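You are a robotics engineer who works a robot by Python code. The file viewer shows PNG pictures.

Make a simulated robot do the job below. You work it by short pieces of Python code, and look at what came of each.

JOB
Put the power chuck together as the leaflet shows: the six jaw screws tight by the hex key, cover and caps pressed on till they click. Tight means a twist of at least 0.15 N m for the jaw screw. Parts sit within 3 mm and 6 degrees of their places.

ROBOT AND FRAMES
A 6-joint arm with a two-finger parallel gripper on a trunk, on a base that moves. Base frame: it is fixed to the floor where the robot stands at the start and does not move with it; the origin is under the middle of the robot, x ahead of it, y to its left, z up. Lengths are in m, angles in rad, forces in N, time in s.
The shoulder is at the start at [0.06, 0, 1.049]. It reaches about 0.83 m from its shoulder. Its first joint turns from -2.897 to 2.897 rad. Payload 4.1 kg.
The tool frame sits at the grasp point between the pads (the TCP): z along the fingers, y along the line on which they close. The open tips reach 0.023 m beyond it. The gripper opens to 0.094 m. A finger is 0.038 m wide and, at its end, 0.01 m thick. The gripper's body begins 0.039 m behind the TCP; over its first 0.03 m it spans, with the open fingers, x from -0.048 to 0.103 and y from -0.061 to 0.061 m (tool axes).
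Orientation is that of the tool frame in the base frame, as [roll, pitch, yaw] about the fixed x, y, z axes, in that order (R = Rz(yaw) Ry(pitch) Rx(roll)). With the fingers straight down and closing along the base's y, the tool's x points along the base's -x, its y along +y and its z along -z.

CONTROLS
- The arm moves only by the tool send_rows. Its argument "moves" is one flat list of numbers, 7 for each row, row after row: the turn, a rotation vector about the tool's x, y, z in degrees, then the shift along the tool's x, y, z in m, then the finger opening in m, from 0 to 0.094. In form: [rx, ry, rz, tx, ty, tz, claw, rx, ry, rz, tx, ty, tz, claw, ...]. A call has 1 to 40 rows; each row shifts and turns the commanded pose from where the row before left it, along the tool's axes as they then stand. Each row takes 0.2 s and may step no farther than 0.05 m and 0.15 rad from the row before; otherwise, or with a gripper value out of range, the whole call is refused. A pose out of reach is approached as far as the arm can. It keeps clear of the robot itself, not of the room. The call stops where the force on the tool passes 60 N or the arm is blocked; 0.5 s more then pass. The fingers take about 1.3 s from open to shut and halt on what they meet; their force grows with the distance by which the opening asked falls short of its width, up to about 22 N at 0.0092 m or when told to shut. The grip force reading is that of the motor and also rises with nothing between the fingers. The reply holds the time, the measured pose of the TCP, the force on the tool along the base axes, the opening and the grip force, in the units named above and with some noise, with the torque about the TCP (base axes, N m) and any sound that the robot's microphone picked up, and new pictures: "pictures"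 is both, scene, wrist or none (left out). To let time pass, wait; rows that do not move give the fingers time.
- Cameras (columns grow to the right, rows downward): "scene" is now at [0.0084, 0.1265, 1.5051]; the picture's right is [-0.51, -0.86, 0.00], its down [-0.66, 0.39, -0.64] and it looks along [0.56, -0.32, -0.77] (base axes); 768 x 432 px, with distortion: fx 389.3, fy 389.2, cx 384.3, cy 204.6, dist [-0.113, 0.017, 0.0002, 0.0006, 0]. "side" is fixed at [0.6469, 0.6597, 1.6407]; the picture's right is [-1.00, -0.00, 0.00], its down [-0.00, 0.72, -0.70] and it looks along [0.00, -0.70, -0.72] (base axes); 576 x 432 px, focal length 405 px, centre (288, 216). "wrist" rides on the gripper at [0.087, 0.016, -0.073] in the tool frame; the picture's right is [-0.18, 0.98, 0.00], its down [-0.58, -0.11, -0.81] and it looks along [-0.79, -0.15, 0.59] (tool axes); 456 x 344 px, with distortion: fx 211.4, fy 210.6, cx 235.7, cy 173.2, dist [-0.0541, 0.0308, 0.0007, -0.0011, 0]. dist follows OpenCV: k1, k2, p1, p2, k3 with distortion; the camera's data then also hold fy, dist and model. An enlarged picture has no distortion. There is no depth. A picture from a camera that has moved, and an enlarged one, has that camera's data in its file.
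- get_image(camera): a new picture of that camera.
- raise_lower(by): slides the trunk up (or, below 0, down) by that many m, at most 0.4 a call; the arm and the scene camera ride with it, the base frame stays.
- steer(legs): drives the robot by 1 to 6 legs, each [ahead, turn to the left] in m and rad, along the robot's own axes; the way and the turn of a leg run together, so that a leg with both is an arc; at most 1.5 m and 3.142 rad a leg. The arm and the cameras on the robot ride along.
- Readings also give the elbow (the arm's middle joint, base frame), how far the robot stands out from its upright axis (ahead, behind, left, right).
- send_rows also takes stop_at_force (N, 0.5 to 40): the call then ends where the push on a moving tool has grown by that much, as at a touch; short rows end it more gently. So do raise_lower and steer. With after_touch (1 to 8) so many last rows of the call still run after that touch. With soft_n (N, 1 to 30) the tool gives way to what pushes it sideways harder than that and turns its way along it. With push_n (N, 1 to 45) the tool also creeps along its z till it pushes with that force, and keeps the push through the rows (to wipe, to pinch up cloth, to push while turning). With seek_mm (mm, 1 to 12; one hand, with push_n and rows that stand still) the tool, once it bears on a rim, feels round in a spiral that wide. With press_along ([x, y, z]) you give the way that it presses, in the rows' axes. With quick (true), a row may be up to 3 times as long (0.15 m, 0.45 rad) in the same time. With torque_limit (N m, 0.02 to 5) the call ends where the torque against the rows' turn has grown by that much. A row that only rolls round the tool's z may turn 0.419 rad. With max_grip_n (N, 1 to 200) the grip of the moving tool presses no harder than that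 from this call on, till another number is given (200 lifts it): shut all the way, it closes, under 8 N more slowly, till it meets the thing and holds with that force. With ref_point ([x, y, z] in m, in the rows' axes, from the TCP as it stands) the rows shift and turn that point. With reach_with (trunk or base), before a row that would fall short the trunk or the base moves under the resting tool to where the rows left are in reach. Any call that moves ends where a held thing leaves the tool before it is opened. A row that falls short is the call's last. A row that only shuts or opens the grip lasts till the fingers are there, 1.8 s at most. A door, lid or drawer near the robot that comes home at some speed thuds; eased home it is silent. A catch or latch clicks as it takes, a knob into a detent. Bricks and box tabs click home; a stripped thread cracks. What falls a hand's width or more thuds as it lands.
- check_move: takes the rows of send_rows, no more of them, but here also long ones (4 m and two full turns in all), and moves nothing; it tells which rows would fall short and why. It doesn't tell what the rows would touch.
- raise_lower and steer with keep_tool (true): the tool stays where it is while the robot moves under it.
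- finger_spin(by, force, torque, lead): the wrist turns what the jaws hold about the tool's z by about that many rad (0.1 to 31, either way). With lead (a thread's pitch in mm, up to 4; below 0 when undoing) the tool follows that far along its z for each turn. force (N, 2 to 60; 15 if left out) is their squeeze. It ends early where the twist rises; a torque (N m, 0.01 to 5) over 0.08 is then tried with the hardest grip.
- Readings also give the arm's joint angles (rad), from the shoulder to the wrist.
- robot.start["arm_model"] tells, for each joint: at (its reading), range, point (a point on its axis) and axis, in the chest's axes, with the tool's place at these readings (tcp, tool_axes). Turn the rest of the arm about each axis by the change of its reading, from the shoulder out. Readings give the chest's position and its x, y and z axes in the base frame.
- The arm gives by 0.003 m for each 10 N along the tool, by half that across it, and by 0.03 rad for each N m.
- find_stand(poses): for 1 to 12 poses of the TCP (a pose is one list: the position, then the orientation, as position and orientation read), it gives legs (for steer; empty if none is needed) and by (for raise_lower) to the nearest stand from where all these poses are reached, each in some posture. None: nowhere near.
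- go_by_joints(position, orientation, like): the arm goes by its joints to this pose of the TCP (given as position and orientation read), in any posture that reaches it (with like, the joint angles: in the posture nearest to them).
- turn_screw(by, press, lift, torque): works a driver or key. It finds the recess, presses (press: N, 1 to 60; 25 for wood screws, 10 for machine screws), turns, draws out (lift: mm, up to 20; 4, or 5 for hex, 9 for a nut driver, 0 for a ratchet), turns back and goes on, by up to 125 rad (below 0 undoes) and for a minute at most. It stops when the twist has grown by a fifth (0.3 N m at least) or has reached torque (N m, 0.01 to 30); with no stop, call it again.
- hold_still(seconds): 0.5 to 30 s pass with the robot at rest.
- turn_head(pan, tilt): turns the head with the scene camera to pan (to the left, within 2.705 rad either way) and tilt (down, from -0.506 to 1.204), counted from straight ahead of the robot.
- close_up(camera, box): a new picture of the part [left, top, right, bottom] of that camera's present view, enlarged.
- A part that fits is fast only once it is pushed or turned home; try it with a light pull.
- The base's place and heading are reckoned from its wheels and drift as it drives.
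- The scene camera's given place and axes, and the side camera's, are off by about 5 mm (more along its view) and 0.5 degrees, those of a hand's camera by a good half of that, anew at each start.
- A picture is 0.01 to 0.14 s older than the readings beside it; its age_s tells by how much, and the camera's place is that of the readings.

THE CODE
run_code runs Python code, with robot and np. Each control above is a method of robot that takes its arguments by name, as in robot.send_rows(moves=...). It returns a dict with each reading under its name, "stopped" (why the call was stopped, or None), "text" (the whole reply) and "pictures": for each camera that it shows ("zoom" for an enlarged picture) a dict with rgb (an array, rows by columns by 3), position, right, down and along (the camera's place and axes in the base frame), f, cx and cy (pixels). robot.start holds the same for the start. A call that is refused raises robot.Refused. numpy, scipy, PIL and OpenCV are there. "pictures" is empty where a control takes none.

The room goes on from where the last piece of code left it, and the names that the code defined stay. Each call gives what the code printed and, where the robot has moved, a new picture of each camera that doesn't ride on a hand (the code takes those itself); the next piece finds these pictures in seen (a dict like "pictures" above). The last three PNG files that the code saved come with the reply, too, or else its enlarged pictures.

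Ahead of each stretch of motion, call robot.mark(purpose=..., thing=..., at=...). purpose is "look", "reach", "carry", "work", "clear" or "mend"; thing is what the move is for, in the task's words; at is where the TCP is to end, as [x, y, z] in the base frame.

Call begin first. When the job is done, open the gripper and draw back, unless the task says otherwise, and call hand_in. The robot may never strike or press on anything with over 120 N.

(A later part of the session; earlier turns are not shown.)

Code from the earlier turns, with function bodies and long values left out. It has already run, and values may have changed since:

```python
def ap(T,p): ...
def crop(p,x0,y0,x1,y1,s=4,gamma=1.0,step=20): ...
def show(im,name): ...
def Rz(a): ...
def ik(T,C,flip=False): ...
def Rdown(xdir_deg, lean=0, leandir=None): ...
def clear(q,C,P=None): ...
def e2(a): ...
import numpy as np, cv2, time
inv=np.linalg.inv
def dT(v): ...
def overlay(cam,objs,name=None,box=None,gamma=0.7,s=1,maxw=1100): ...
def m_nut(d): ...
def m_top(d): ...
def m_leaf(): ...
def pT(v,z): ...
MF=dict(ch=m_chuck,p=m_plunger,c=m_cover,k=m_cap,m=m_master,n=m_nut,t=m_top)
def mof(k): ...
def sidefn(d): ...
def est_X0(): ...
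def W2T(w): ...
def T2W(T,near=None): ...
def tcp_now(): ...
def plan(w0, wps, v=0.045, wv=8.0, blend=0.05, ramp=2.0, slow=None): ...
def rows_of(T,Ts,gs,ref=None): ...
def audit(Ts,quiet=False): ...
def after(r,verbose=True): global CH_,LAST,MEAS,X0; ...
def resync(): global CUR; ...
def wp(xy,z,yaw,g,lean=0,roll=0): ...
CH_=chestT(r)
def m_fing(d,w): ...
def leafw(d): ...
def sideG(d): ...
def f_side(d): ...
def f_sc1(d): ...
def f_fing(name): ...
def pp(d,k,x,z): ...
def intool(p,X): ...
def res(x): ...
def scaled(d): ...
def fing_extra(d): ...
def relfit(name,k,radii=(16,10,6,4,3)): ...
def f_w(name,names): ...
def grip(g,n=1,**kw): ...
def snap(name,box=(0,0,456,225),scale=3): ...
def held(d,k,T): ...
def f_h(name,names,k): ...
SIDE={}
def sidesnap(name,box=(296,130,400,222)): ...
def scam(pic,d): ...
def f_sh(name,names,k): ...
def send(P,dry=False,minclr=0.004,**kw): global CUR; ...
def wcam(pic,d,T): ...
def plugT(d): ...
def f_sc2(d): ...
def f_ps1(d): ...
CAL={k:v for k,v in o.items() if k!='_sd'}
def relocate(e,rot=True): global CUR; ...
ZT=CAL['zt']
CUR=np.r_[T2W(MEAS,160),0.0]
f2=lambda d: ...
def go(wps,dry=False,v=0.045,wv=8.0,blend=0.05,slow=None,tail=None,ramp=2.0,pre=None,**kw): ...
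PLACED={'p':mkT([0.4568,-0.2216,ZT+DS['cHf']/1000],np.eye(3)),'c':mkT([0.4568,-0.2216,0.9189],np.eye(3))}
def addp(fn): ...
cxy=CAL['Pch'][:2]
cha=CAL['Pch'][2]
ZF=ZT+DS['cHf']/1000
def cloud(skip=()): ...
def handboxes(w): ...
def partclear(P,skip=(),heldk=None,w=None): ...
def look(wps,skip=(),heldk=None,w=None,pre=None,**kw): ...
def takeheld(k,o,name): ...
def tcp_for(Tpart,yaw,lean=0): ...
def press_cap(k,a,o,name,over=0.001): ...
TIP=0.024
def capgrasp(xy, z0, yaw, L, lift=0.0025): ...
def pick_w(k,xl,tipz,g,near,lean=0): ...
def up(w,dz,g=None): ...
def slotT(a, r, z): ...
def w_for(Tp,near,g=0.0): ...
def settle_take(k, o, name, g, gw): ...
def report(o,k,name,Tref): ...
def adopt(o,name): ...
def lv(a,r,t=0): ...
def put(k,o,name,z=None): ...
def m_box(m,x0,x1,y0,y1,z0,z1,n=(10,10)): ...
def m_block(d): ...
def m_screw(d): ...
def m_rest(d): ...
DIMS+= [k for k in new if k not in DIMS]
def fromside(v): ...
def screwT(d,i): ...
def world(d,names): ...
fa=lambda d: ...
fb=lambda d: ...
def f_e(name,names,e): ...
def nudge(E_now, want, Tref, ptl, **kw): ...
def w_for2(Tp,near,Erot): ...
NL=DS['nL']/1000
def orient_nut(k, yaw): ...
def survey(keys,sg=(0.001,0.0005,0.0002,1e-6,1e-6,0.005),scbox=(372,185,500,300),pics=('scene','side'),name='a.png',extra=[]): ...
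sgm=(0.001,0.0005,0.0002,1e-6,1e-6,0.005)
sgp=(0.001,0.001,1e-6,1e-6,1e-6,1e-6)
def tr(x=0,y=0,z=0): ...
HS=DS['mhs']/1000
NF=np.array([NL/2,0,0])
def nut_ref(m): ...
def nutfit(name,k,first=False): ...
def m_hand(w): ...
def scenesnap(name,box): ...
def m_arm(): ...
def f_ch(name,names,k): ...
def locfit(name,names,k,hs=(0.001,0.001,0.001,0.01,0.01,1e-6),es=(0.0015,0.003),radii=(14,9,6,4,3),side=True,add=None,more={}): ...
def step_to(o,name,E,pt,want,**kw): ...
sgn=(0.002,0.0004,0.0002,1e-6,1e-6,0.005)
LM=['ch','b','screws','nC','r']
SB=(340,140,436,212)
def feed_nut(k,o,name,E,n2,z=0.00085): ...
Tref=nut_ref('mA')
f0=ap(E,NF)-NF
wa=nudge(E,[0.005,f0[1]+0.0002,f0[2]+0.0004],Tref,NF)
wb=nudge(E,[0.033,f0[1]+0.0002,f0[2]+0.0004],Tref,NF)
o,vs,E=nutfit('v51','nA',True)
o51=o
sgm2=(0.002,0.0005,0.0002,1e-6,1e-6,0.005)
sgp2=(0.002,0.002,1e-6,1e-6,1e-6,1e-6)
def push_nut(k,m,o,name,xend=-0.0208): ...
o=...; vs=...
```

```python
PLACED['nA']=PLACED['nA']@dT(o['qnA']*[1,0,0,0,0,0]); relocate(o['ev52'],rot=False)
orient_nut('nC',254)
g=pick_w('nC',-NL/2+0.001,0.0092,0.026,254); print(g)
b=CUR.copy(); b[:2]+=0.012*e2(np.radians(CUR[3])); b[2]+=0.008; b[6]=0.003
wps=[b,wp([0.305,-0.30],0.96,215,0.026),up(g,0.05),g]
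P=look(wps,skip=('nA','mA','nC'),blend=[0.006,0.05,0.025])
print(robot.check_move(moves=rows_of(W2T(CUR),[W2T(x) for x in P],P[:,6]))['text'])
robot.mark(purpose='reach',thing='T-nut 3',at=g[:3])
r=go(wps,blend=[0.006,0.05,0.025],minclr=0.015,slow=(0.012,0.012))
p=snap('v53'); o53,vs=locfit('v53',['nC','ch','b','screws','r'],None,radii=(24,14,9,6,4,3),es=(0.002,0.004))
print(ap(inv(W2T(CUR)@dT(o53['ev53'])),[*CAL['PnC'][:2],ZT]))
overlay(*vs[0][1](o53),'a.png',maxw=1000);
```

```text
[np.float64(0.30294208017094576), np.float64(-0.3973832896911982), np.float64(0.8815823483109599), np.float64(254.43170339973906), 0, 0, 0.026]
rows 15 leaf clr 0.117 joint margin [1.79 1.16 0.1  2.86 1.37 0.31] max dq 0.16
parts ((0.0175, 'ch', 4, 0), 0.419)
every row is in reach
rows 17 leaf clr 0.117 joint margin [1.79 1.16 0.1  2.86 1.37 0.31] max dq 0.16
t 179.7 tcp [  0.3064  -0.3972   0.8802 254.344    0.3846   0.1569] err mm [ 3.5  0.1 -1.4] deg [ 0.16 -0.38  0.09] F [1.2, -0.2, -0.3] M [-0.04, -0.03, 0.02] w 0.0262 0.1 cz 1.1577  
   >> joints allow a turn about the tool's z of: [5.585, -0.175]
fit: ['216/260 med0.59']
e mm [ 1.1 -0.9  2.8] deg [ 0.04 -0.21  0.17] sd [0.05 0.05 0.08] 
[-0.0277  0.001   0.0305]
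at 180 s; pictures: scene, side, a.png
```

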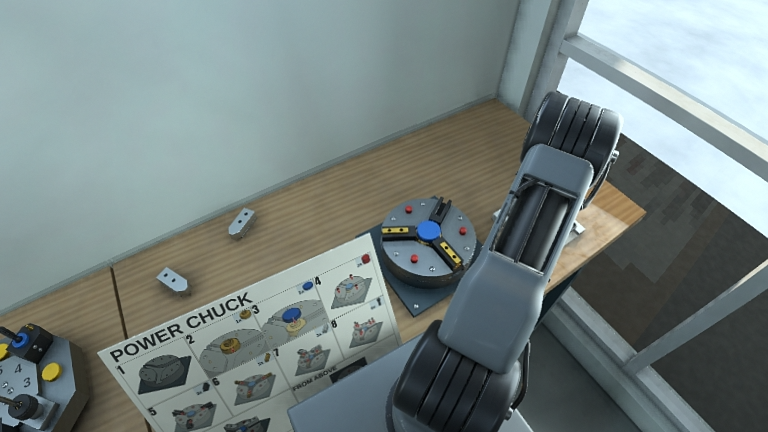

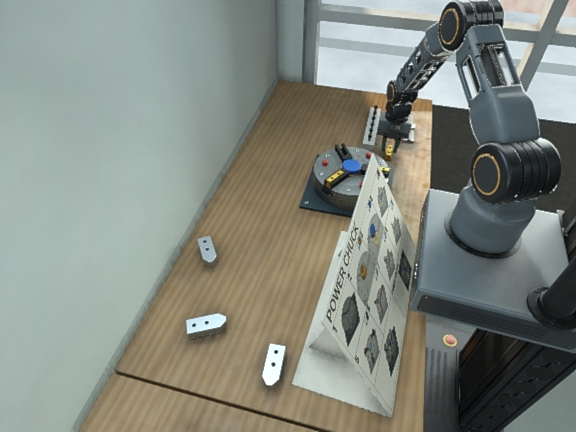

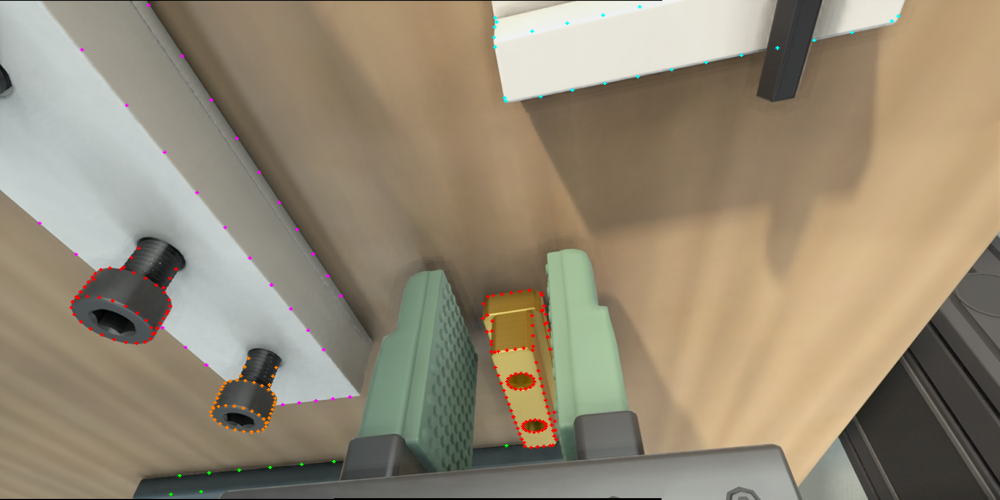

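```python
o=survey(['mA','mB','mC','p','c','nB','nA'],dict(mA=sgm,mB=sgm,mC=sgm,p=sgp,c=sgp,nB=sgn,nA=sgn))
w=settle_take('nC',o53,'v53',g,0.02); Tref=nut_ref('mC')
hv=w_for(Tref@tr(-0.003,0,0.0010),284); hv0=w_for(Tref@tr(-0.022,0,0.0010),284); print(hv)
wps=[up(w,0.07,0),up(hv0,0.003),hv]
P=np.vstack([w,np.r_[w[:6],0],plan(np.r_[w[:6],0],wps,v=0.035,blend=[0.018,0.015],slow=(0.008,0.008))])
c=audit([W2T(x) for x in P]); pc_=partclear(P[3:],heldk='nC',w=0.012); print(pc_)
cm=robot.check_move(moves=rows_of(W2T(CUR),[W2T(x) for x in P],P[:,6])); print(cm['text'])
assert cm['text'].startswith('every row') and pc_[0][0]>0.002
robot.mark(purpose='carry',thing='T-nut 3',at=list(w_for(Tref@tr(0.033,0,0.0005),284)[:3]))
r=send(P,minclr=0.015)
LM=['ch','b','screws','r']; SB=(296,115,400,200)
p=snap('v54'); sidesnap('v54',SB)
o,vs,E=nutfit('v54','nC',True)
overlay(*vs[0][1](o),'a.png',maxw=800); overlay(*vs[1][1](o),'b.png',box=[170,80,370,280],s=3);
```

```text
fit: ['910/965 med0.29', '720/746 med0.33']
mA dq [-0.07 -0.02  0.06] [ 0.   -0.   -0.01] r 100.1 z 0.1
mB dq [ 0.02  0.02 -0.  ] [ 0.   -0.   -0.02] r 101.4 z 0.0
mC dq [-0.09 -0.09  0.07] [-0.   -0.   -0.03] r 102.4 z 0.1
p dq [ 0.35 -0.26  0.  ] [0. 0. 0.] r 1.3 z 0.0
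c dq [-0.    0.07  0.  ] [-0. -0.  0.] r 1.5 z 24.5
nB dq [-0.67 -0.17  0.22] [0.   0.   0.03] r 73.3 z 21.4
nA dq [ 0.09 -0.27  0.2 ] [0.   0.   0.07] r 71.8 z 21.3
[  0.4941  -0.3766   0.9497 283.9649   0.       0.       0.    ]
rows 14 leaf clr 0.154 joint margin [1.79 1.16 0.85 2.86 1.16 0.16] max dq 0.07
((0.003, 'mC', 6, 10), 0.23)
every row is in reach
rows 14 leaf clr 0.154 joint margin [1.79 1.16 0.85 2.86 1.16 0.16] max dq 0.07
t 183.1 tcp [  0.4959  -0.377    0.9526 283.8074   0.0853   0.1045] err mm [ 1.8 -0.4  2.8] deg [ 0.1  -0.09  0.16] F [-0.9, 0.3, -0.7] M [0.02, -0.03, -0.01] w 0.0117 21.9 cz 1.1577  
   >> joints allow a turn about the tool's z of: [5.76, -0.175]
fit: ['129/151 med0.61', '1083/1135 med0.30']
e mm [ 1.1 -0.3 -0.8] deg [-0.    0.05  0.23] sd [0.19 0.2  0.2 ] h mm [ 0.2 -0.2 -0.5] deg [-0.04  0.42  0.07] sd [0.33 0.18 0.19]
rel mm [-3.95 -0.57  1.23] deg [-0.04  0.47 -0.16]
front [-3.96 -0.64  1.  ]
at 183 s; pictures: scene, side, a.png, b.png
```

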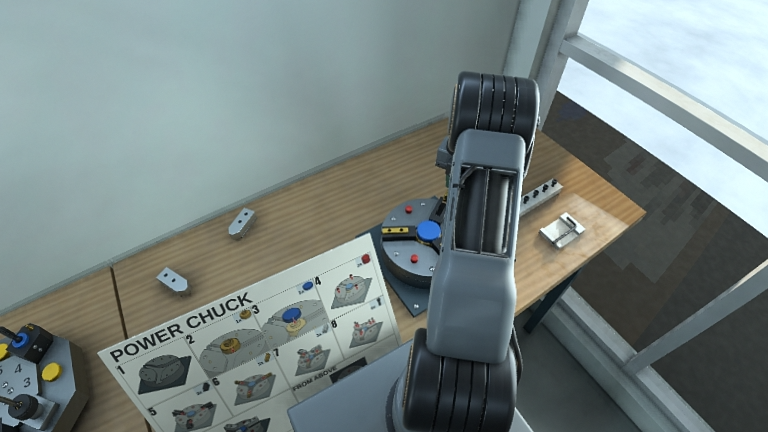

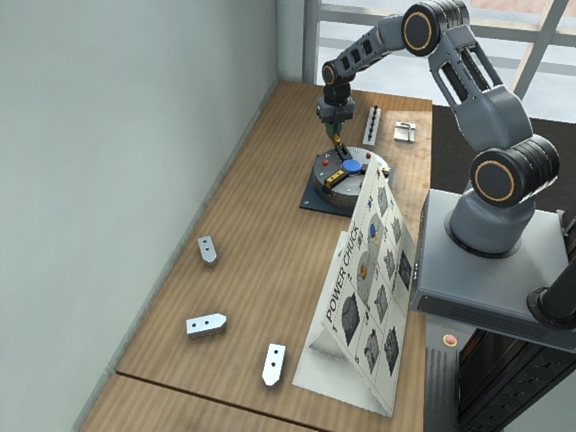

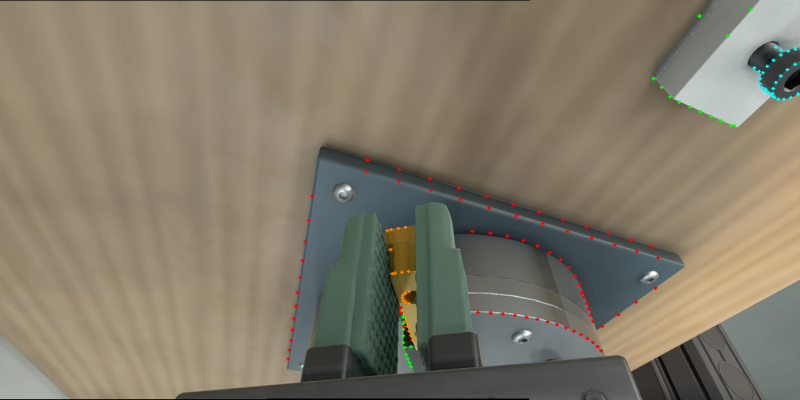

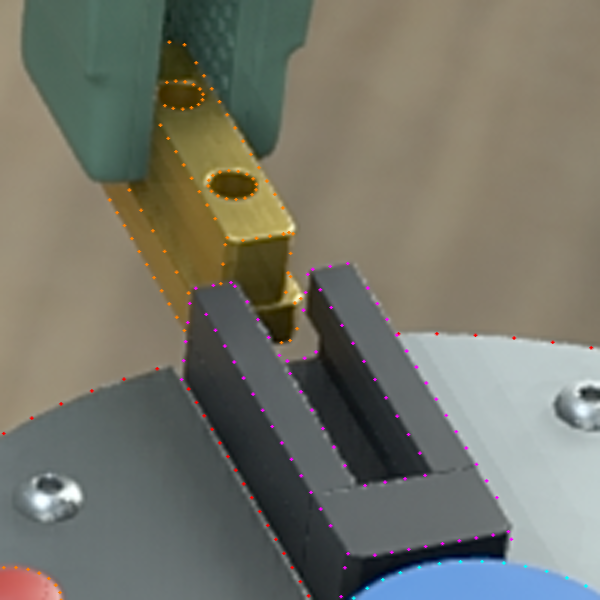

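```python
CAL['h']=o['h']; relocate(o['ev54'],rot=False)
robot.mark(purpose='work',thing='T-nut 3',at=list(nudge(E,[0.035,0,0.0005],Tref,NF)[:3]))
P=np.array([nudge(E,[x*1e-3,-0.0002,z*1e-3],Tref,NF) for x,z in ((-2.2,0.95),(-0.7,0.9),(0.2,0.8),(0.6,0.55),(1.0,0.3),(1.6,0.2),(2.6,0.2),(4.0,0.3))])
r=send(P,stop_at_force=6)
p=snap('v55'); sidesnap('v55',SB)
o,vs=locfit('v55',LM,'nC',hs=(0.001,0.0005,0.001,0.01,0.03,0.01),more=dict(qmC=[0.001,0.0003,0.0001,1e-6,1e-6,0.003]),es=(0.002,0.004))
print(o['qmC']); PLACED['mC']=PLACED['mC']@dT(o['qmC']); Tref=nut_ref('mC'); E=report(o,'nC','v55',Tref); print((ap(E,NF)-NF)*1000)
o['qmC']=np.zeros(6); overlay(*vs[1][1](o),'b.png',box=[170,80,370,280],s=3);
```

```text
rows 8 leaf clr 0.157 joint margin [2.16 1.21 1.05 2.86 1.2  0.16] max dq 0.01
t 185.4 tcp [  0.4936  -0.3718   0.9517 283.6998  -0.0577  -0.1305] err mm [ 1.1 -0.9  1.9] deg [-0.13  0.06  0.27] F [0.8, -0.7, -0.7] M [-0.04, -0.01, 0.01] w 0.0117 22.4 cz 1.1577 STOP: stopped in row 8: the force on the tool changed by as much as was asked; the commanded pose now lies on the row's line, as far along as the tool got
   >> joints allow a turn about the tool's z of: [5.76, -0.175] | stopped in row 8: the force on the tool changed by as much as was asked; the commanded pose now lies on the row's line, as far along as the tool got
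   CUR [  0.4925  -0.3709   0.9497 283.9649   0.       0.       0.    ]
fit: ['137/157 med0.68', '988/1133 med0.35']
e mm [ 1.9  0.  -0.5] deg [-0.1   0.06  0.23] sd [0.18 0.19 0.22] h mm [ 0.3 -0.3 -0.9] deg [-0.09  0.89 -0.02] sd [0.35 0.19 0.19]
[ 0.0021  0.0001 -0.     -0.      0.     -0.0014]
rel mm [-0.89 -0.33  0.6 ] deg [ 0.01  0.96 -0.17]
[-0.8965 -0.4126  0.1396]
at 185 s; pictures: scene, side, b.png
```

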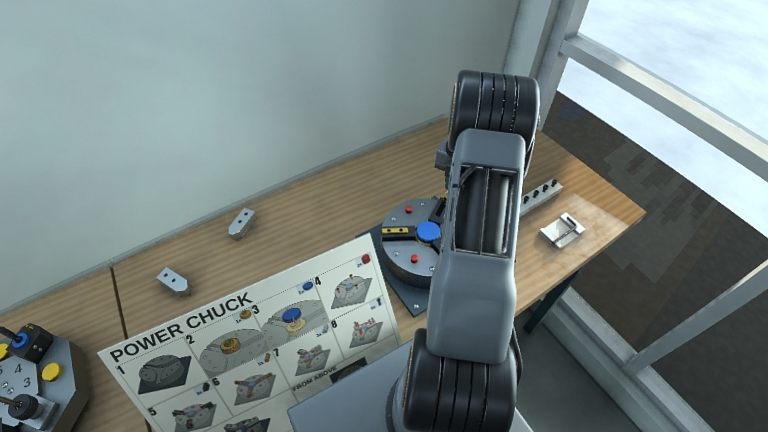

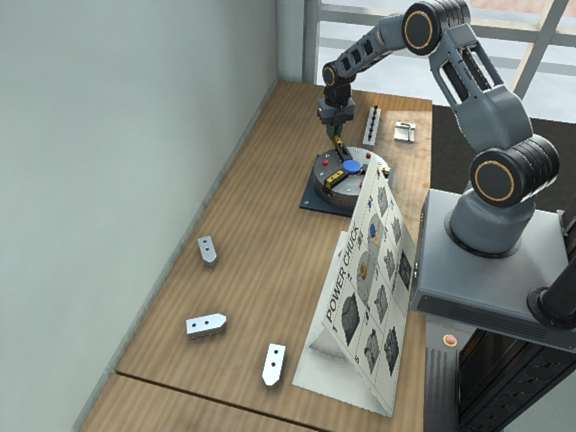

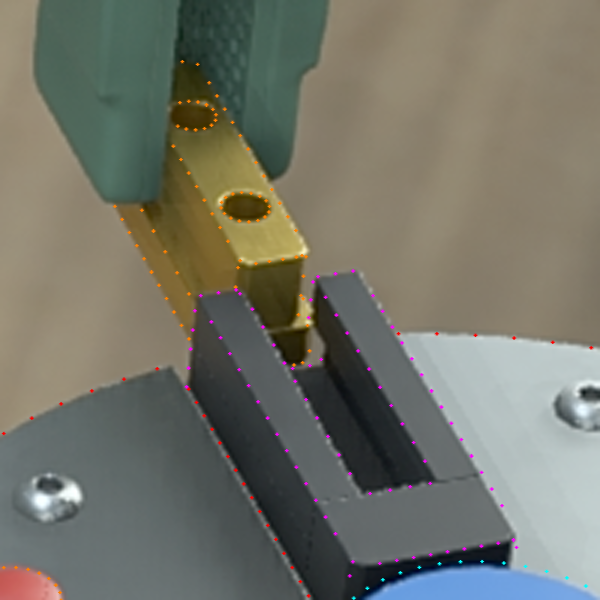

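```python
CAL['h']=o['h']; relocate(o['ev55'],rot=False)
w0=nudge(E,[-0.0005,-0.0001,0.00085],Tref,NF)
r=send(np.array([w0]))
p=snap('v56'); sidesnap('v56',SB)
sgq=dict(qp=list(sgp2),qc=list(sgp2),qmA=list(sgm2),qmB=list(sgm2),qnA=list(sgn),qnB=list(sgn))
o,vs=locfit('v56',LM,'nC',hs=(0.001,0.0005,0.001,0.01,0.03,0.01),more=dict(qmC=[0.001,0.0003,0.0001,1e-6,1e-6,0.003],**sgq),es=(0.002,0.004))
overlay(*vs[1][1](o),'b.png',box=[220,140,320,240],s=6);
def commit(o,keys):
    for k in keys:
        PLACED[k]=PLACED[k]@dT(o['q'+k]); X=PLACED[k][:3,3]; print(k,'r %.1f'%(np.linalg.norm(X[:2]-cxy)*1000),end='; ')
    print()
commit(o,['p','c','mA','mB','mC','nA','nB']); Tref=nut_ref('mC'); E=report(o,'nC','v56',Tref); print((ap(E,NF)-NF)*1000)
```

```text
t 186.0 tcp [  0.4928  -0.3724   0.9523 284.1206   0.0408   0.2265] err mm [0.2 0.1 1.4] deg [ 0.23 -0.04 -0.16] F [0.0, -1.1, -1.5] M [-0.05, -0.02, 0.0] w 0.0117 21.8 cz 1.1577  
   >> joints allow a turn about the tool's z of: [5.76, -0.175]
fit: ['135/156 med0.58', '1090/1139 med0.28']
e mm [-0.   0.5  0.6] deg [ 0.11 -0.08 -0.06] sd [0.17 0.21 0.2 ] h mm [ 0.  -0.3 -0.7] deg [-0.21  0.82 -0.03] sd [0.34 0.19 0.19]
p r 2.6; c r 1.3; mA r 101.0; mB r 102.3; mC r 100.3; nA r 73.0; nB r 73.7; 
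rel mm [-0.76  0.43  0.97] deg [-0.32  0.74  0.19]
[-0.7648  0.5161  0.6095]
at 186 s; pictures: scene, side, b.png
```

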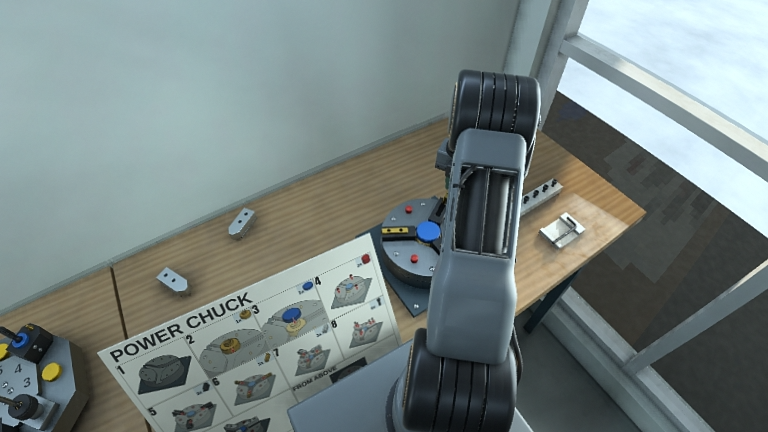

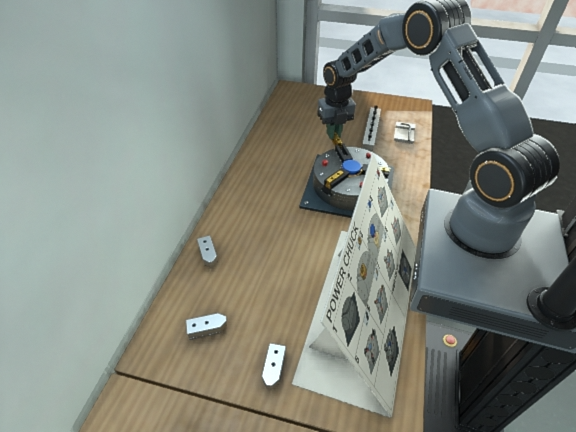

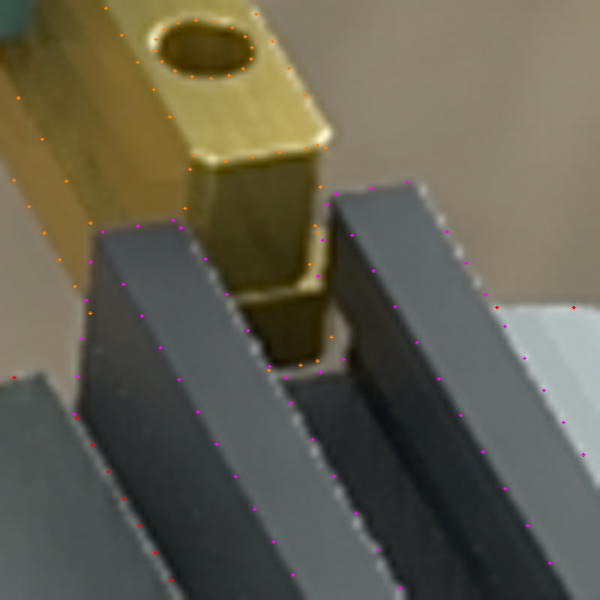

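```python
CAL['h']=o['h']; relocate(o['ev56'],rot=False)
wa=nudge(E,[0.005,0.0003,0.0008],Tref,NF); wb=nudge(E,[0.033,0.0002,0.0004],Tref,NF)
r=send(np.vstack([plan(CUR,[wa],v=0.0016,ramp=0.5),plan(wa,[wb],v=0.005,ramp=0.8)]),stop_at_force=5)
p=snap('v57'); sidesnap('v57',SB); o,vs,E=nutfit('v57','nC',True)
overlay(*vs[1][1](o),'b.png',box=[190,110,370,290],s=3);
```

```text
rows 12 leaf clr 0.158 joint margin [2.16 1.22 0.91 2.86 1.22 0.17] max dq 0.02
t 187.5 tcp [  0.4939  -0.3699   0.9521 284.2178  -0.0015  -0.0458] err mm [ 2.6 -1.   1.7] deg [-0.05  0.   -0.25] F [-0.2, -1.2, -0.1] M [-0.04, -0.02, 0.03] w 0.0117 21.9 cz 1.1577 STOP: stopped in row 5: the force on the tool changed by as much as was asked; the commanded pose now lies on the row's line, as far along as the tool got
   >> joints allow a turn about the tool's z of: [5.76, -0.175] | stopped in row 5: the force on the tool changed by as much as was asked; the commanded pose now lies on the row's line, as far along as the tool got
   CUR [  0.4913  -0.3688   0.9504 283.9649   0.       0.       0.    ]
fit: ['134/157 med0.55', '1086/1140 med0.30']
e mm [ 3.2 -0.2 -0. ] deg [-0.02 -0.06 -0.  ] sd [0.17 0.2  0.19] h mm [ 0.  -0.3 -0.8] deg [-0.29  1.09 -0.05] sd [0.34 0.19 0.19]
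rel mm [-0.11  0.11  1.01] deg [-0.27  1.03  0.11]
front [-0.12  0.17  0.51]
at 187 s; pictures: scene, side, b.png
```

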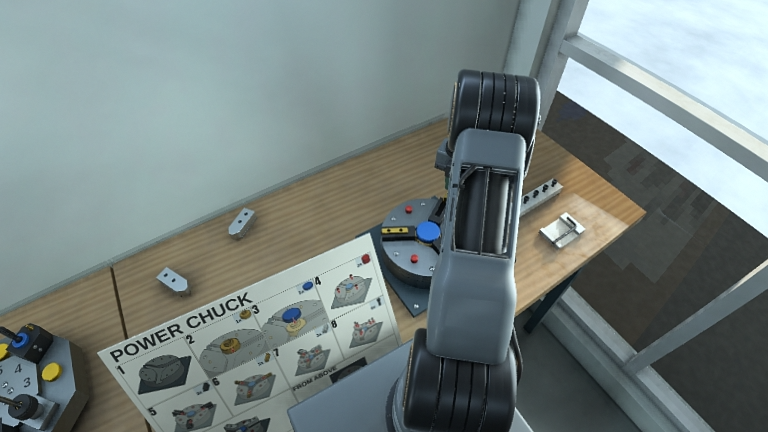

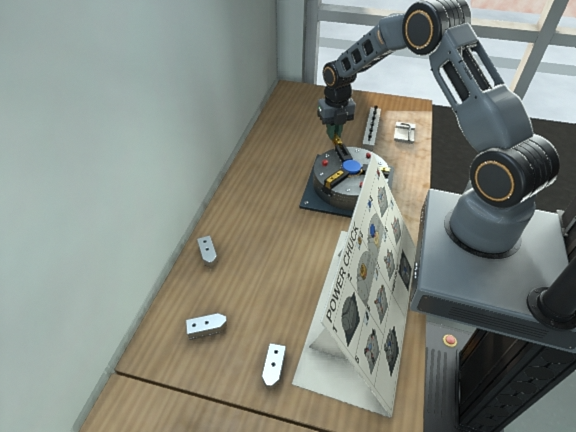

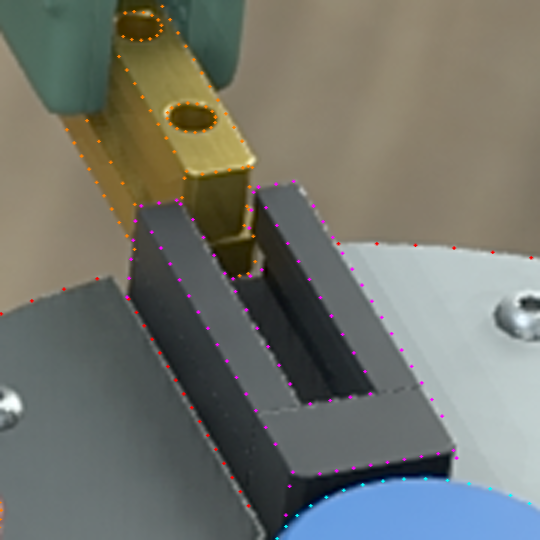

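```python
ims=[]
for nm in ('v55','v56','v57'):
    ims.append(crop(SIDE[nm][0],250,170,300,215,8,0.8,0))
show(np.hstack(ims),'a.png')
```

```text
at 187 s; pictures: a.png
```

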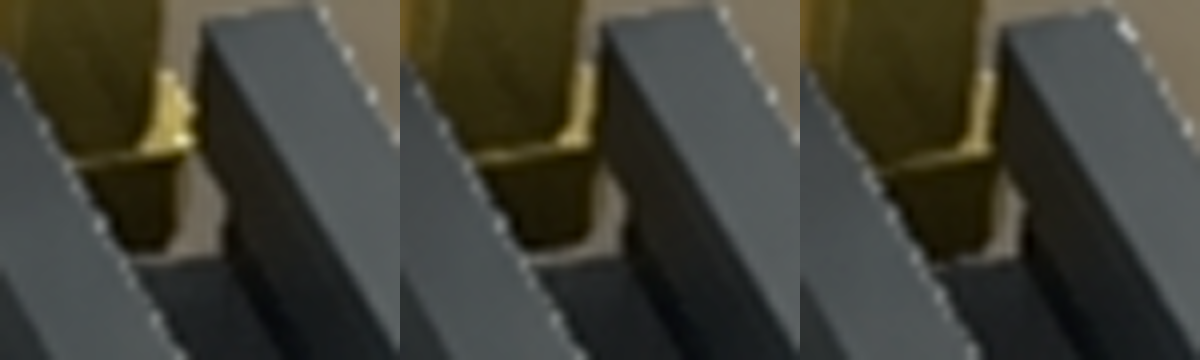

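```python
CAL['h']=o['h']; relocate(o['ev57'],rot=False); f0=ap(E,NF)-NF
P=np.array([nudge(E,[f0[0]+dx,f0[1],f0[2]+dz],Tref,NF) for dx,dz in ((0.0,0.0003),(0.0003,0.0005),(0.0006,0.0007),(0.0009,0.0009),(0.0012,0.0010),(0.0012,0.0010),(0.0012,0.0010))])
r=send(P)
p=snap('v58'); sidesnap('v58',SB); o,vs,E=nutfit('v58','nC')
show(crop(SIDE['v58'][0],240,160,310,220,8,0.8,0),'a.png')
```

```text
t 188.9 tcp [  0.4933  -0.3683   0.953  284.0863  -0.0541   0.0277] err mm [1.4 2.4 1.6] deg [ 0.03  0.05 -0.12] F [-0.1, -0.4, -1.5] M [-0.05, 0.0, -0.01] w 0.0117 22.1 cz 1.1577  
   >> mean force: [0.05, 0.59, -1.55] | joints allow a turn about the tool's z of: [5.76, -0.175]
fit: ['138/162 med0.56', '1084/1139 med0.30']
e mm [-0.3 -0.2  0.4] deg [ 0.02 -0.02  0.05] sd [0.18 0.2  0.18] h mm [-0.  -0.4 -0.9] deg [-0.34  1.27 -0.06] sd [0.33 0.19 0.18]
rel mm [ 1.31 -0.15  1.49] deg [-0.36  1.25  0.05]
front [ 1.3  -0.13  0.89]
at 189 s; pictures: scene, side, a.png
```

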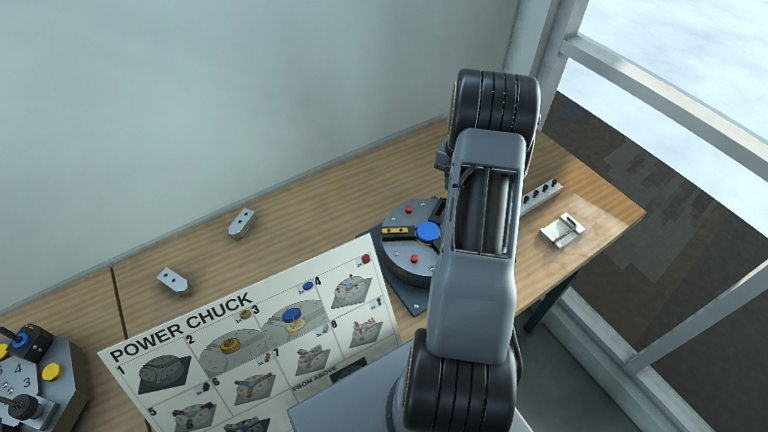

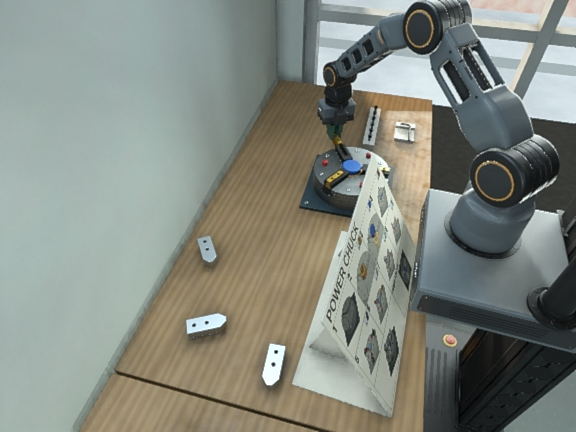

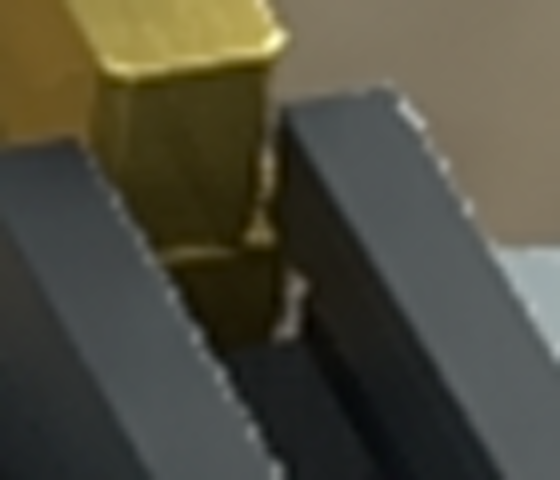

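```python
CAL['h']=o['h']; relocate(o['ev58'],rot=False)
wa=w_for(Tref@tr(0.012,-0.0001,0.0008),284); wb=w_for(Tref@tr(0.033,-0.0001,0.0007),284); print(CUR,wa)
wa[3]=wb[3]=CUR[3]; wa[5]=wb[5]=CUR[5]
for w_,x in ((wa,0.012),(wb,0.033)):
    X=ap(W2T(w_)@CAL['H0']@dT(CAL['h']),NF); w_[:3]+=ap(Tref,NF+[x,-0.0001,0.0008])-X
r=send(np.vstack([plan(CUR,[wa],v=0.003,ramp=0.5),plan(wa,[wb],v=0.005,ramp=0.8)]),stop_at_force=7)
p=snap('v59'); sidesnap('v59',SB); o,vs,E=nutfit('v59','nC',True)
overlay(*vs[1][1](o),'b.png',box=[190,110,370,290],s=2.5);
```

```text
[  0.492   -0.3704   0.9511 283.9649   0.       0.       0.    ] [  0.4898  -0.3607   0.9498 283.8593   1.2718  -0.3388   0.    ]
rows 9 leaf clr 0.158 joint margin [2.16 1.22 0.93 2.85 1.21 0.16] max dq 0.02
t 191.1 tcp [  0.4863  -0.3392   0.9524 284.0377   1.2145   0.1579] err mm [1.7 1.1 2.6] deg [ 0.16  0.06 -0.07] F [-0.3, -0.9, -2.3] M [-0.06, 0.0, -0.01] w 0.0117 21.8 cz 1.1577  
   >> joints allow a turn about the tool's z of: [5.76, -0.175]
fit: ['186/211 med0.55', '1060/1114 med0.30']
e mm [ 0.2 -0.4 -0.2] deg [ 0.16 -0.04  0.18] sd [0.15 0.15 0.16] h mm [ 0.3 -0.4 -0.9] deg [-0.28  0.96  0.07] sd [0.32 0.2  0.16]
rel mm [33.1  -0.67  0.95] deg [-0.44 -0.35  0.04]
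front [33.1  -0.65  1.13]
at 191 s; pictures: scene, side, b.png
```

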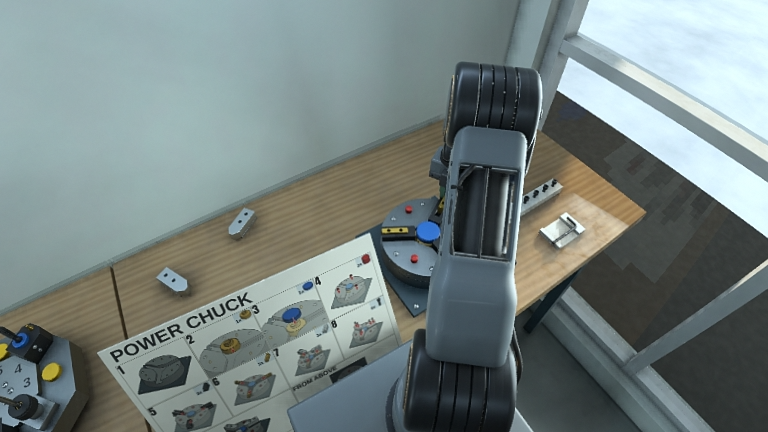

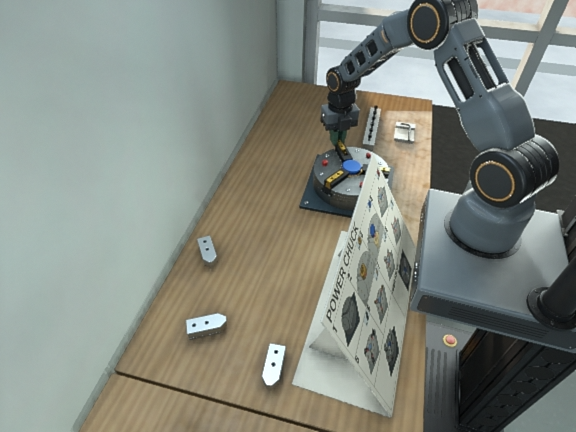

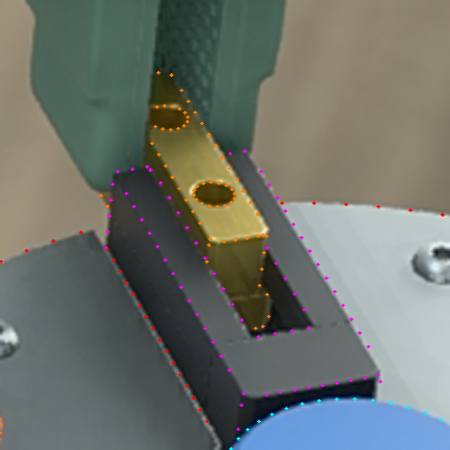

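```python
push_nut('nC','mC',o,'v59',xend=-0.0214)
p=snap('v60'); sidesnap('v60',SB)
o,vs=locfit('v60',LM,None,more=dict(qnC=[0.002,0.0003,0.0002,1e-6,1e-6,0.005],qmC=[0.001,0.0003,0.0001,1e-6,1e-6,0.003]),es=(0.002,0.004)); print(o['qnC'],o['qmC'])
overlay(*vs[1][1](o),'b.png',box=[190,110,370,290],s=2.5); commit(o,['mC','nC']); o60=o
def top_w(k,near,lean,rear=True,xl=0.036,tipz=0.008,g=0.046):
    v=CAL['P'+k]; yw=np.degrees(v[2])+(180 if rear else 0); yw+=360*np.round((near-yw)/360); R=Rdown(yw,lean)
    c=np.array([*(v[:2]+xl*e2(v[2])),ZT+tipz+0.019*abs(np.sin(np.radians(lean)))])-R@np.array([0,0,TIP])
    return np.array(wp(c,c[2],yw,g,lean))
for k in ('tA','tB','tC'):
    print(k,CAL['P'+k][:2],np.degrees(CAL['P'+k][2]))
    for rear in (True,False):
        for ln in (-30,-20,-10,0,10,20,30):
            w=top_w(k,180,ln,rear); q=ik(W2T(w),CH_)
            if q is None or q[2]<0.5 or clear(q,CH_)<0.008: continue
            print('  rear',rear,'yaw %.0f'%w[3],ln,'q',q.round(2),'leaf %.3f'%clear(q,CH_),partclear(w[None],skip=(k,)))
```

```text
t 193.2 tcp [  0.4914  -0.3629   0.9499 284.023    1.32     0.1555] err mm [0.7 1.4 0.9] deg [ 0.15 -0.05 -0.06] F [-0.2, 0.1, 0.4] M [-0.05, 0.02, -0.06] w 0.0 17.6 cz 1.1577  
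   >> joints allow a turn about the tool's z of: [5.76, -0.175]
t 194.9 tcp [  0.4848  -0.3383   0.9506 284.0917   1.2671   0.1481] err mm [0.2 1.3 1.6] deg [ 0.15  0.   -0.13] F [0.4, -0.2, 0.2] M [0.02, -0.02, 0.03] w 0.0 17.9 cz 1.1577  
   >> joints allow a turn about the tool's z of: [5.76, -0.175]
fit: ['200/237 med0.63', '1060/1114 med0.29']
e mm [-0.6  0.9 -0.8] deg [0.18 0.09 0.14] sd [0.15 0.15 0.16] 
[-0.001   0.0002  0.0001 -0.     -0.     -0.0001] [ 0.0003 -0.0002 -0.      0.      0.     -0.0012]
mC r 100.0; nC r 73.5; 
tA [0.8531 0.2304] 192.56785562586415
  rear True yaw 13 -30 q [-0.57  1.03  1.47 -0.13  0.12 -2.99] leaf 0.058 ((0.0562, 'tB', 0, 0), 0.094)
  rear True yaw 13 -20 q [-0.57  1.08  1.32 -0.02  0.4  -3.09] leaf 0.065 ((0.0657, 'tB', 0, 0), 0.076)
  rear True yaw 13 -10 q [-0.57  1.17  1.11 -0.01  0.69 -3.11] leaf 0.058 ((0.0761, 'tB', 0, 0), 0.06)
  rear True yaw 13 0 q [-0.57  1.31  0.81 -0.    1.02 -3.12] leaf 0.027 ((0.0871, 'tB', 0, 0), 0.047)
  rear False yaw 193 0 q [-0.57  1.31  0.81 -0.    1.02  0.02] leaf 0.027 ((0.0755, 'tB', 1, 0), 0.086)
  rear False yaw 193 10 q [-0.57  1.17  1.11 -0.01  0.69  0.03] leaf 0.058 ((0.0603, 'tB', 1, 0), 0.096)
  rear False yaw 193 20 q [-0.57  1.08  1.32 -0.02  0.4   0.05] leaf 0.065 ((0.0479, 'tB', 1, 0), 0.107)
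  rear False yaw 193 30 q [-0.57  1.03  1.47 -0.13  0.12  0.15] leaf 0.058 ((0.0406, 'tB', 1, 0), 0.119)
tB [0.6648 0.274 ] 77.97443871208101
  rear True yaw 258 10 q [-0.75  0.92  1.63  0.29  0.51 -1.19] leaf 0.012 ((0.074, 'tA', 0, 0), 0.256)
  rear True yaw 258 20 q [-0.69  0.9   1.71  0.73  0.44 -1.65] leaf 0.013 ((0.0687, 'tA', 0, 0), 0.254)
  rear True yaw 258 30 q [-0.63  0.9   1.77  1.19  0.49 -2.13] leaf 0.010 ((0.0641, 'tA', 0, 0), 0.253)
  rear False yaw 78 -30 q [-0.63  0.9   1.77  1.19  0.49  1.01] leaf 0.010 ((0.0601, 'tA', 0, 0), 0.252)
  rear False yaw 78 -20 q [-0.69  0.9   1.71  0.73  0.44  1.49] leaf 0.013 ((0.0639, 'tA', 0, 0), 0.253)
  rear False yaw 78 -10 q [-0.75  0.92  1.63  0.29  0.51  1.96] leaf 0.012 ((0.0687, 'tA', 0, 0), 0.255)
tC [ 0.8483 -0.0152] 109.44974358910643
  rear True yaw 289 -30 q [-0.39  1.22  1.06 -0.7   0.84 -1.37] leaf 0.049 ((0.1033, 'tA', 0, 0), 0.035)
  rear True yaw 289 -20 q [-0.34  1.22  1.01 -0.45  0.85 -1.6 ] leaf 0.047 ((0.117, 'tA', 0, 0), 0.028)
  rear True yaw 289 -10 q [-0.29  1.26  0.92 -0.21  0.91 -1.82] leaf 0.037 ((0.1276, 'tA', 0, 0), 0.021)
  rear True yaw 289 0 q [-0.23  1.32  0.79 -0.    1.03 -2.  ] leaf 0.019 ((0.1391, 'tA', 0, 0), 0.015)
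  rear False yaw 109 0 q [-0.23  1.32  0.79 -0.    1.03  1.14] leaf 0.019 ((0.0986, 'tA', 1, 0), 0.005)
  rear False yaw 109 10 q [-0.29  1.26  0.92 -0.21  0.91  1.32] leaf 0.037 ((0.0794, 'tA', 1, 0), 0.012)
  rear False yaw 109 20 q [-0.34  1.22  1.01 -0.45  0.85  1.54] leaf 0.047 ((0.0632, 'tA', 1, 0), 0.019)
  rear False yaw 109 30 q [-0.39  1.22  1.06 -0.7   0.84  1.77] leaf 0.049 ((0.0492, 'tA', 1, 0), 0.027)
at 195 s; pictures: scene, side, b.png
```

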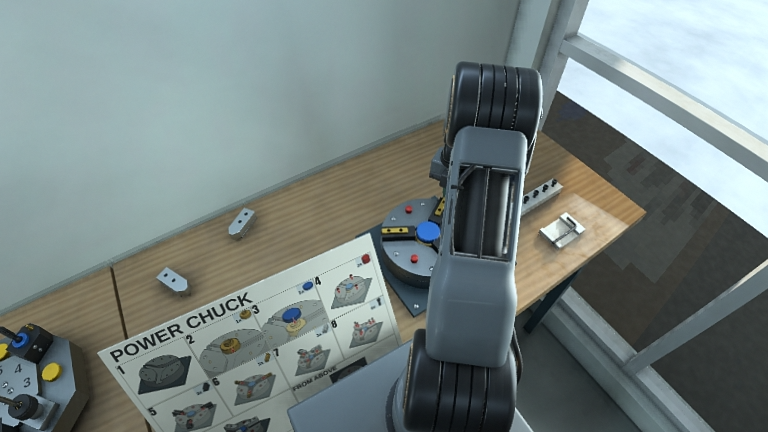

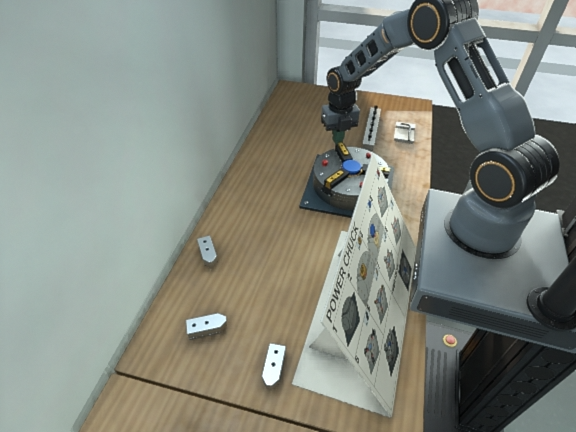

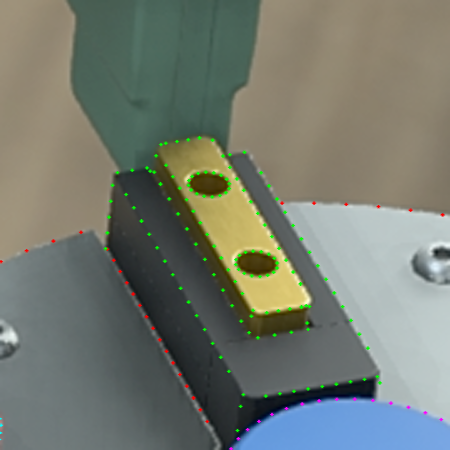

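```python
relocate(o60['ev60'],rot=False)
g=top_w('tC',284,-15,True,tipz=0.006); print(g)
b=CUR.copy(); b[:2]+=0.01*e2(np.radians(CUR[3])); b[2]+=0.01; b[6]=0.003
wps=[b,wp([0.58,-0.30],0.985,286,0.03,-4),wp([0.76,-0.1],0.975,288,0.046,-12),up(g,0.05),g]
P=look(wps,skip=('nC','mC','tC'),blend=[0.006,0.05,0.08,0.03])
robot.mark(purpose='reach',thing='top jaw 1',at=list(g[:3]))
r=go(wps,blend=[0.006,0.05,0.08,0.03],minclr=0.02,slow=(0.012,0.012))
p=snap('v61'); o61,vs=locfit('v61',['tC','tA','tB'],None,radii=(24,14,9,6,4,3),es=(0.002,0.004),more=dict(tg=1.0,thr=0.3,tH=0.4,tW=0.3))
print(ap(inv(W2T(CUR)@dT(o61['ev61'])),[*CAL['PtC'][:2],ZT]),{k:round(float(o61[k]),2) for k in ('tg','thr','tH','tW')})
overlay(*vs[0][1](o61),'a.png',maxw=1100);
```

```text
[  0.8342   0.0246   0.8825 289.4497 -15.       0.       0.046 ]
rows 15 leaf clr 0.042 joint margin [2.18 0.82 0.93 2.54 1.1  0.17] max dq 0.14
parts ((0.0191, 'ch', 2, 0), 0.025)
rows 17 leaf clr 0.042 joint margin [2.18 0.82 0.93 2.54 1.11 0.17] max dq 0.12
t 198.8 tcp [  0.8359   0.0261   0.8849 289.4314 -14.6849  -0.0115] err mm [1.6 1.6 2.4] deg [-0.02 -0.32  0.02] F [0.1, -0.2, -0.4] M [-0.04, 0.01, -0.02] w 0.0454 0.0 cz 1.1577  
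   >> joints allow a turn about the tool's z of: [4.712, -1.222]
fit: ['133/139 med0.39']
e mm [ 1.4 -1.9 -0.9] deg [-0.09 -0.05  0.06] sd [0.2  0.08 0.43] 
[0.0306 0.0018 0.0448] {'tg': 12.55, 'thr': 4.61, 'tH': 26.88, 'tW': 31.91}
at 199 s; pictures: scene, side, a.png
```

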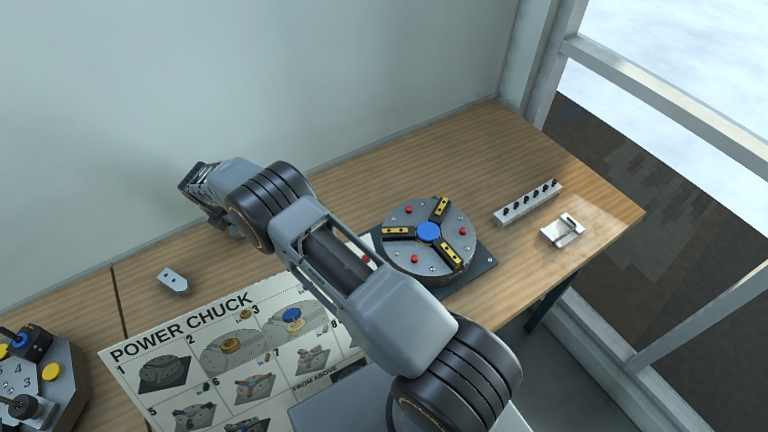

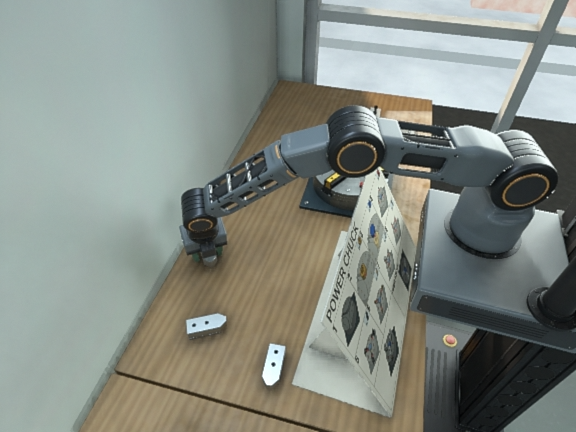

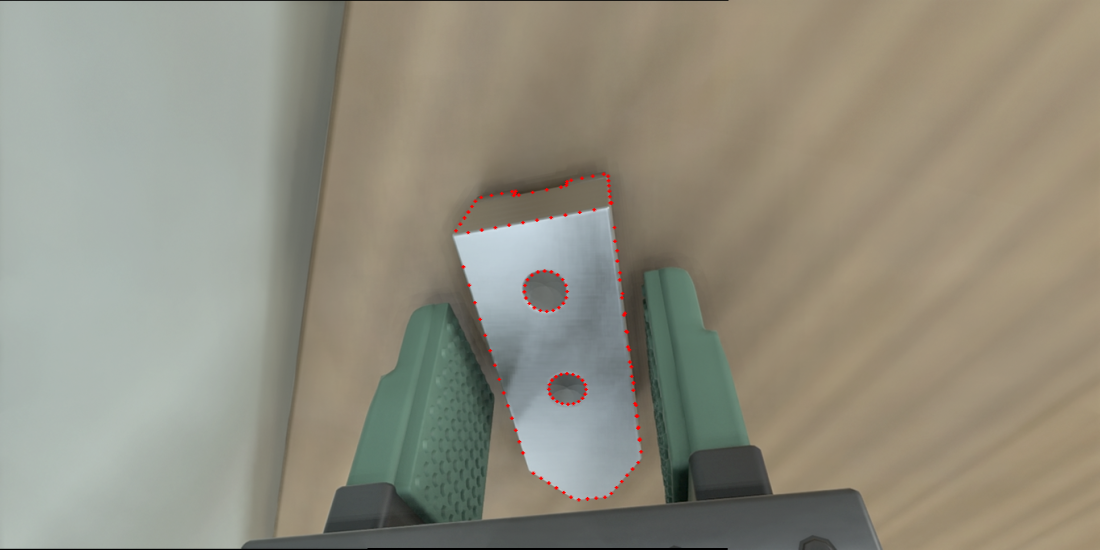

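```python
src=open('lib.py').read(); i=src.index('def m_top'); j=src.index('def m_hand')
exec(src[i:j].replace("('L','Lb','W','H','hr','n','g')","('L','Lb','W','H','gd','n','g')")); MF['t']=m_top
CAL['tgd']=5.0; DIMS.append('tgd'); CAL['tg']=o61['tg']; CAL['thr']=4.55; DS=scaled(CAL)
o=survey(['mA','mB','mC','p','c','nB','nA','nC'],dict(mA=sgm,mB=sgm,mC=sgm,p=sgp2,c=sgp,nB=sgn,nA=sgn,nC=sgn),pics=('scene',))
print(Rz(-cha)[:2,:2]@(PLACED['p'][:2,3]-cxy)*1000,Rz(-cha)[:2,:2]@(PLACED['c'][:2,3]-cxy)*1000)
ZM=ZF+0.0394; TH=(DS['th1']+13)/1000
def top_ref(n):
    T=PLACED[n]@tr(-TH,0,0); T[2,3]=ZM; return T
w=settle_take('tC',o61,'v61',g,0.038); Tref=top_ref('nC')
hv=w_for(Tref@tr(0,0,0.0095),284); print(hv)
wps=[up(w,0.08,0),wp([0.64,-0.2],1.0,286,0,-15),up(hv,0.025),hv]
P=np.vstack([w,np.r_[w[:6],0],plan(np.r_[w[:6],0],wps,v=0.035,blend=[0.035,0.08,0.018],slow=(0.006,0.008))])
c=audit([W2T(x) for x in P]); pc_=partclear(P[3:],heldk='tC',w=0.032); print(pc_)
cm=robot.check_move(moves=rows_of(W2T(CUR),[W2T(x) for x in P],P[:,6])); print(cm['text'])
```

```text
fit: ['991/1045 med0.28']
mA dq [-0.13  0.06 -0.  ] [-0.    0.    0.03] r 101.1 z 0.1
mB dq [-0.06  0.01  0.  ] [-0.   -0.   -0.05] r 102.3 z 0.0
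mC dq [-0.1  -0.33  0.01] [0.   0.   0.03] r 100.1 z 0.1
p dq [-0.71 -0.89  0.  ] [-0.  0.  0.] r 3.4 z 0.0
c dq [-0.19  0.48 -0.  ] [-0.  0. -0.] r 1.6 z 24.5
nB dq [-0.8  -0.05 -0.  ] [ 0.   -0.    0.02] r 74.5 z 21.4
nA dq [ 0.22  0.34 -0.04] [-0.    0.    0.03] r 72.8 z 21.3
nC dq [ 0.18 -0.59  0.03] [0.   0.   0.02] r 73.3 z 21.2
[ 0.9299 -3.2577] [0.22   1.5375]
[  0.4701  -0.2786   0.9774 283.8205 -15.       0.       0.    ]
rows 22 leaf clr 0.042 joint margin [2.27 0.82 0.48 2.51 1.08 0.55] max dq 0.13
((0.0, 'mC', 6, 16), 0.025)
every row is in reach
at 199 s; pictures: scene, side, a.png
```

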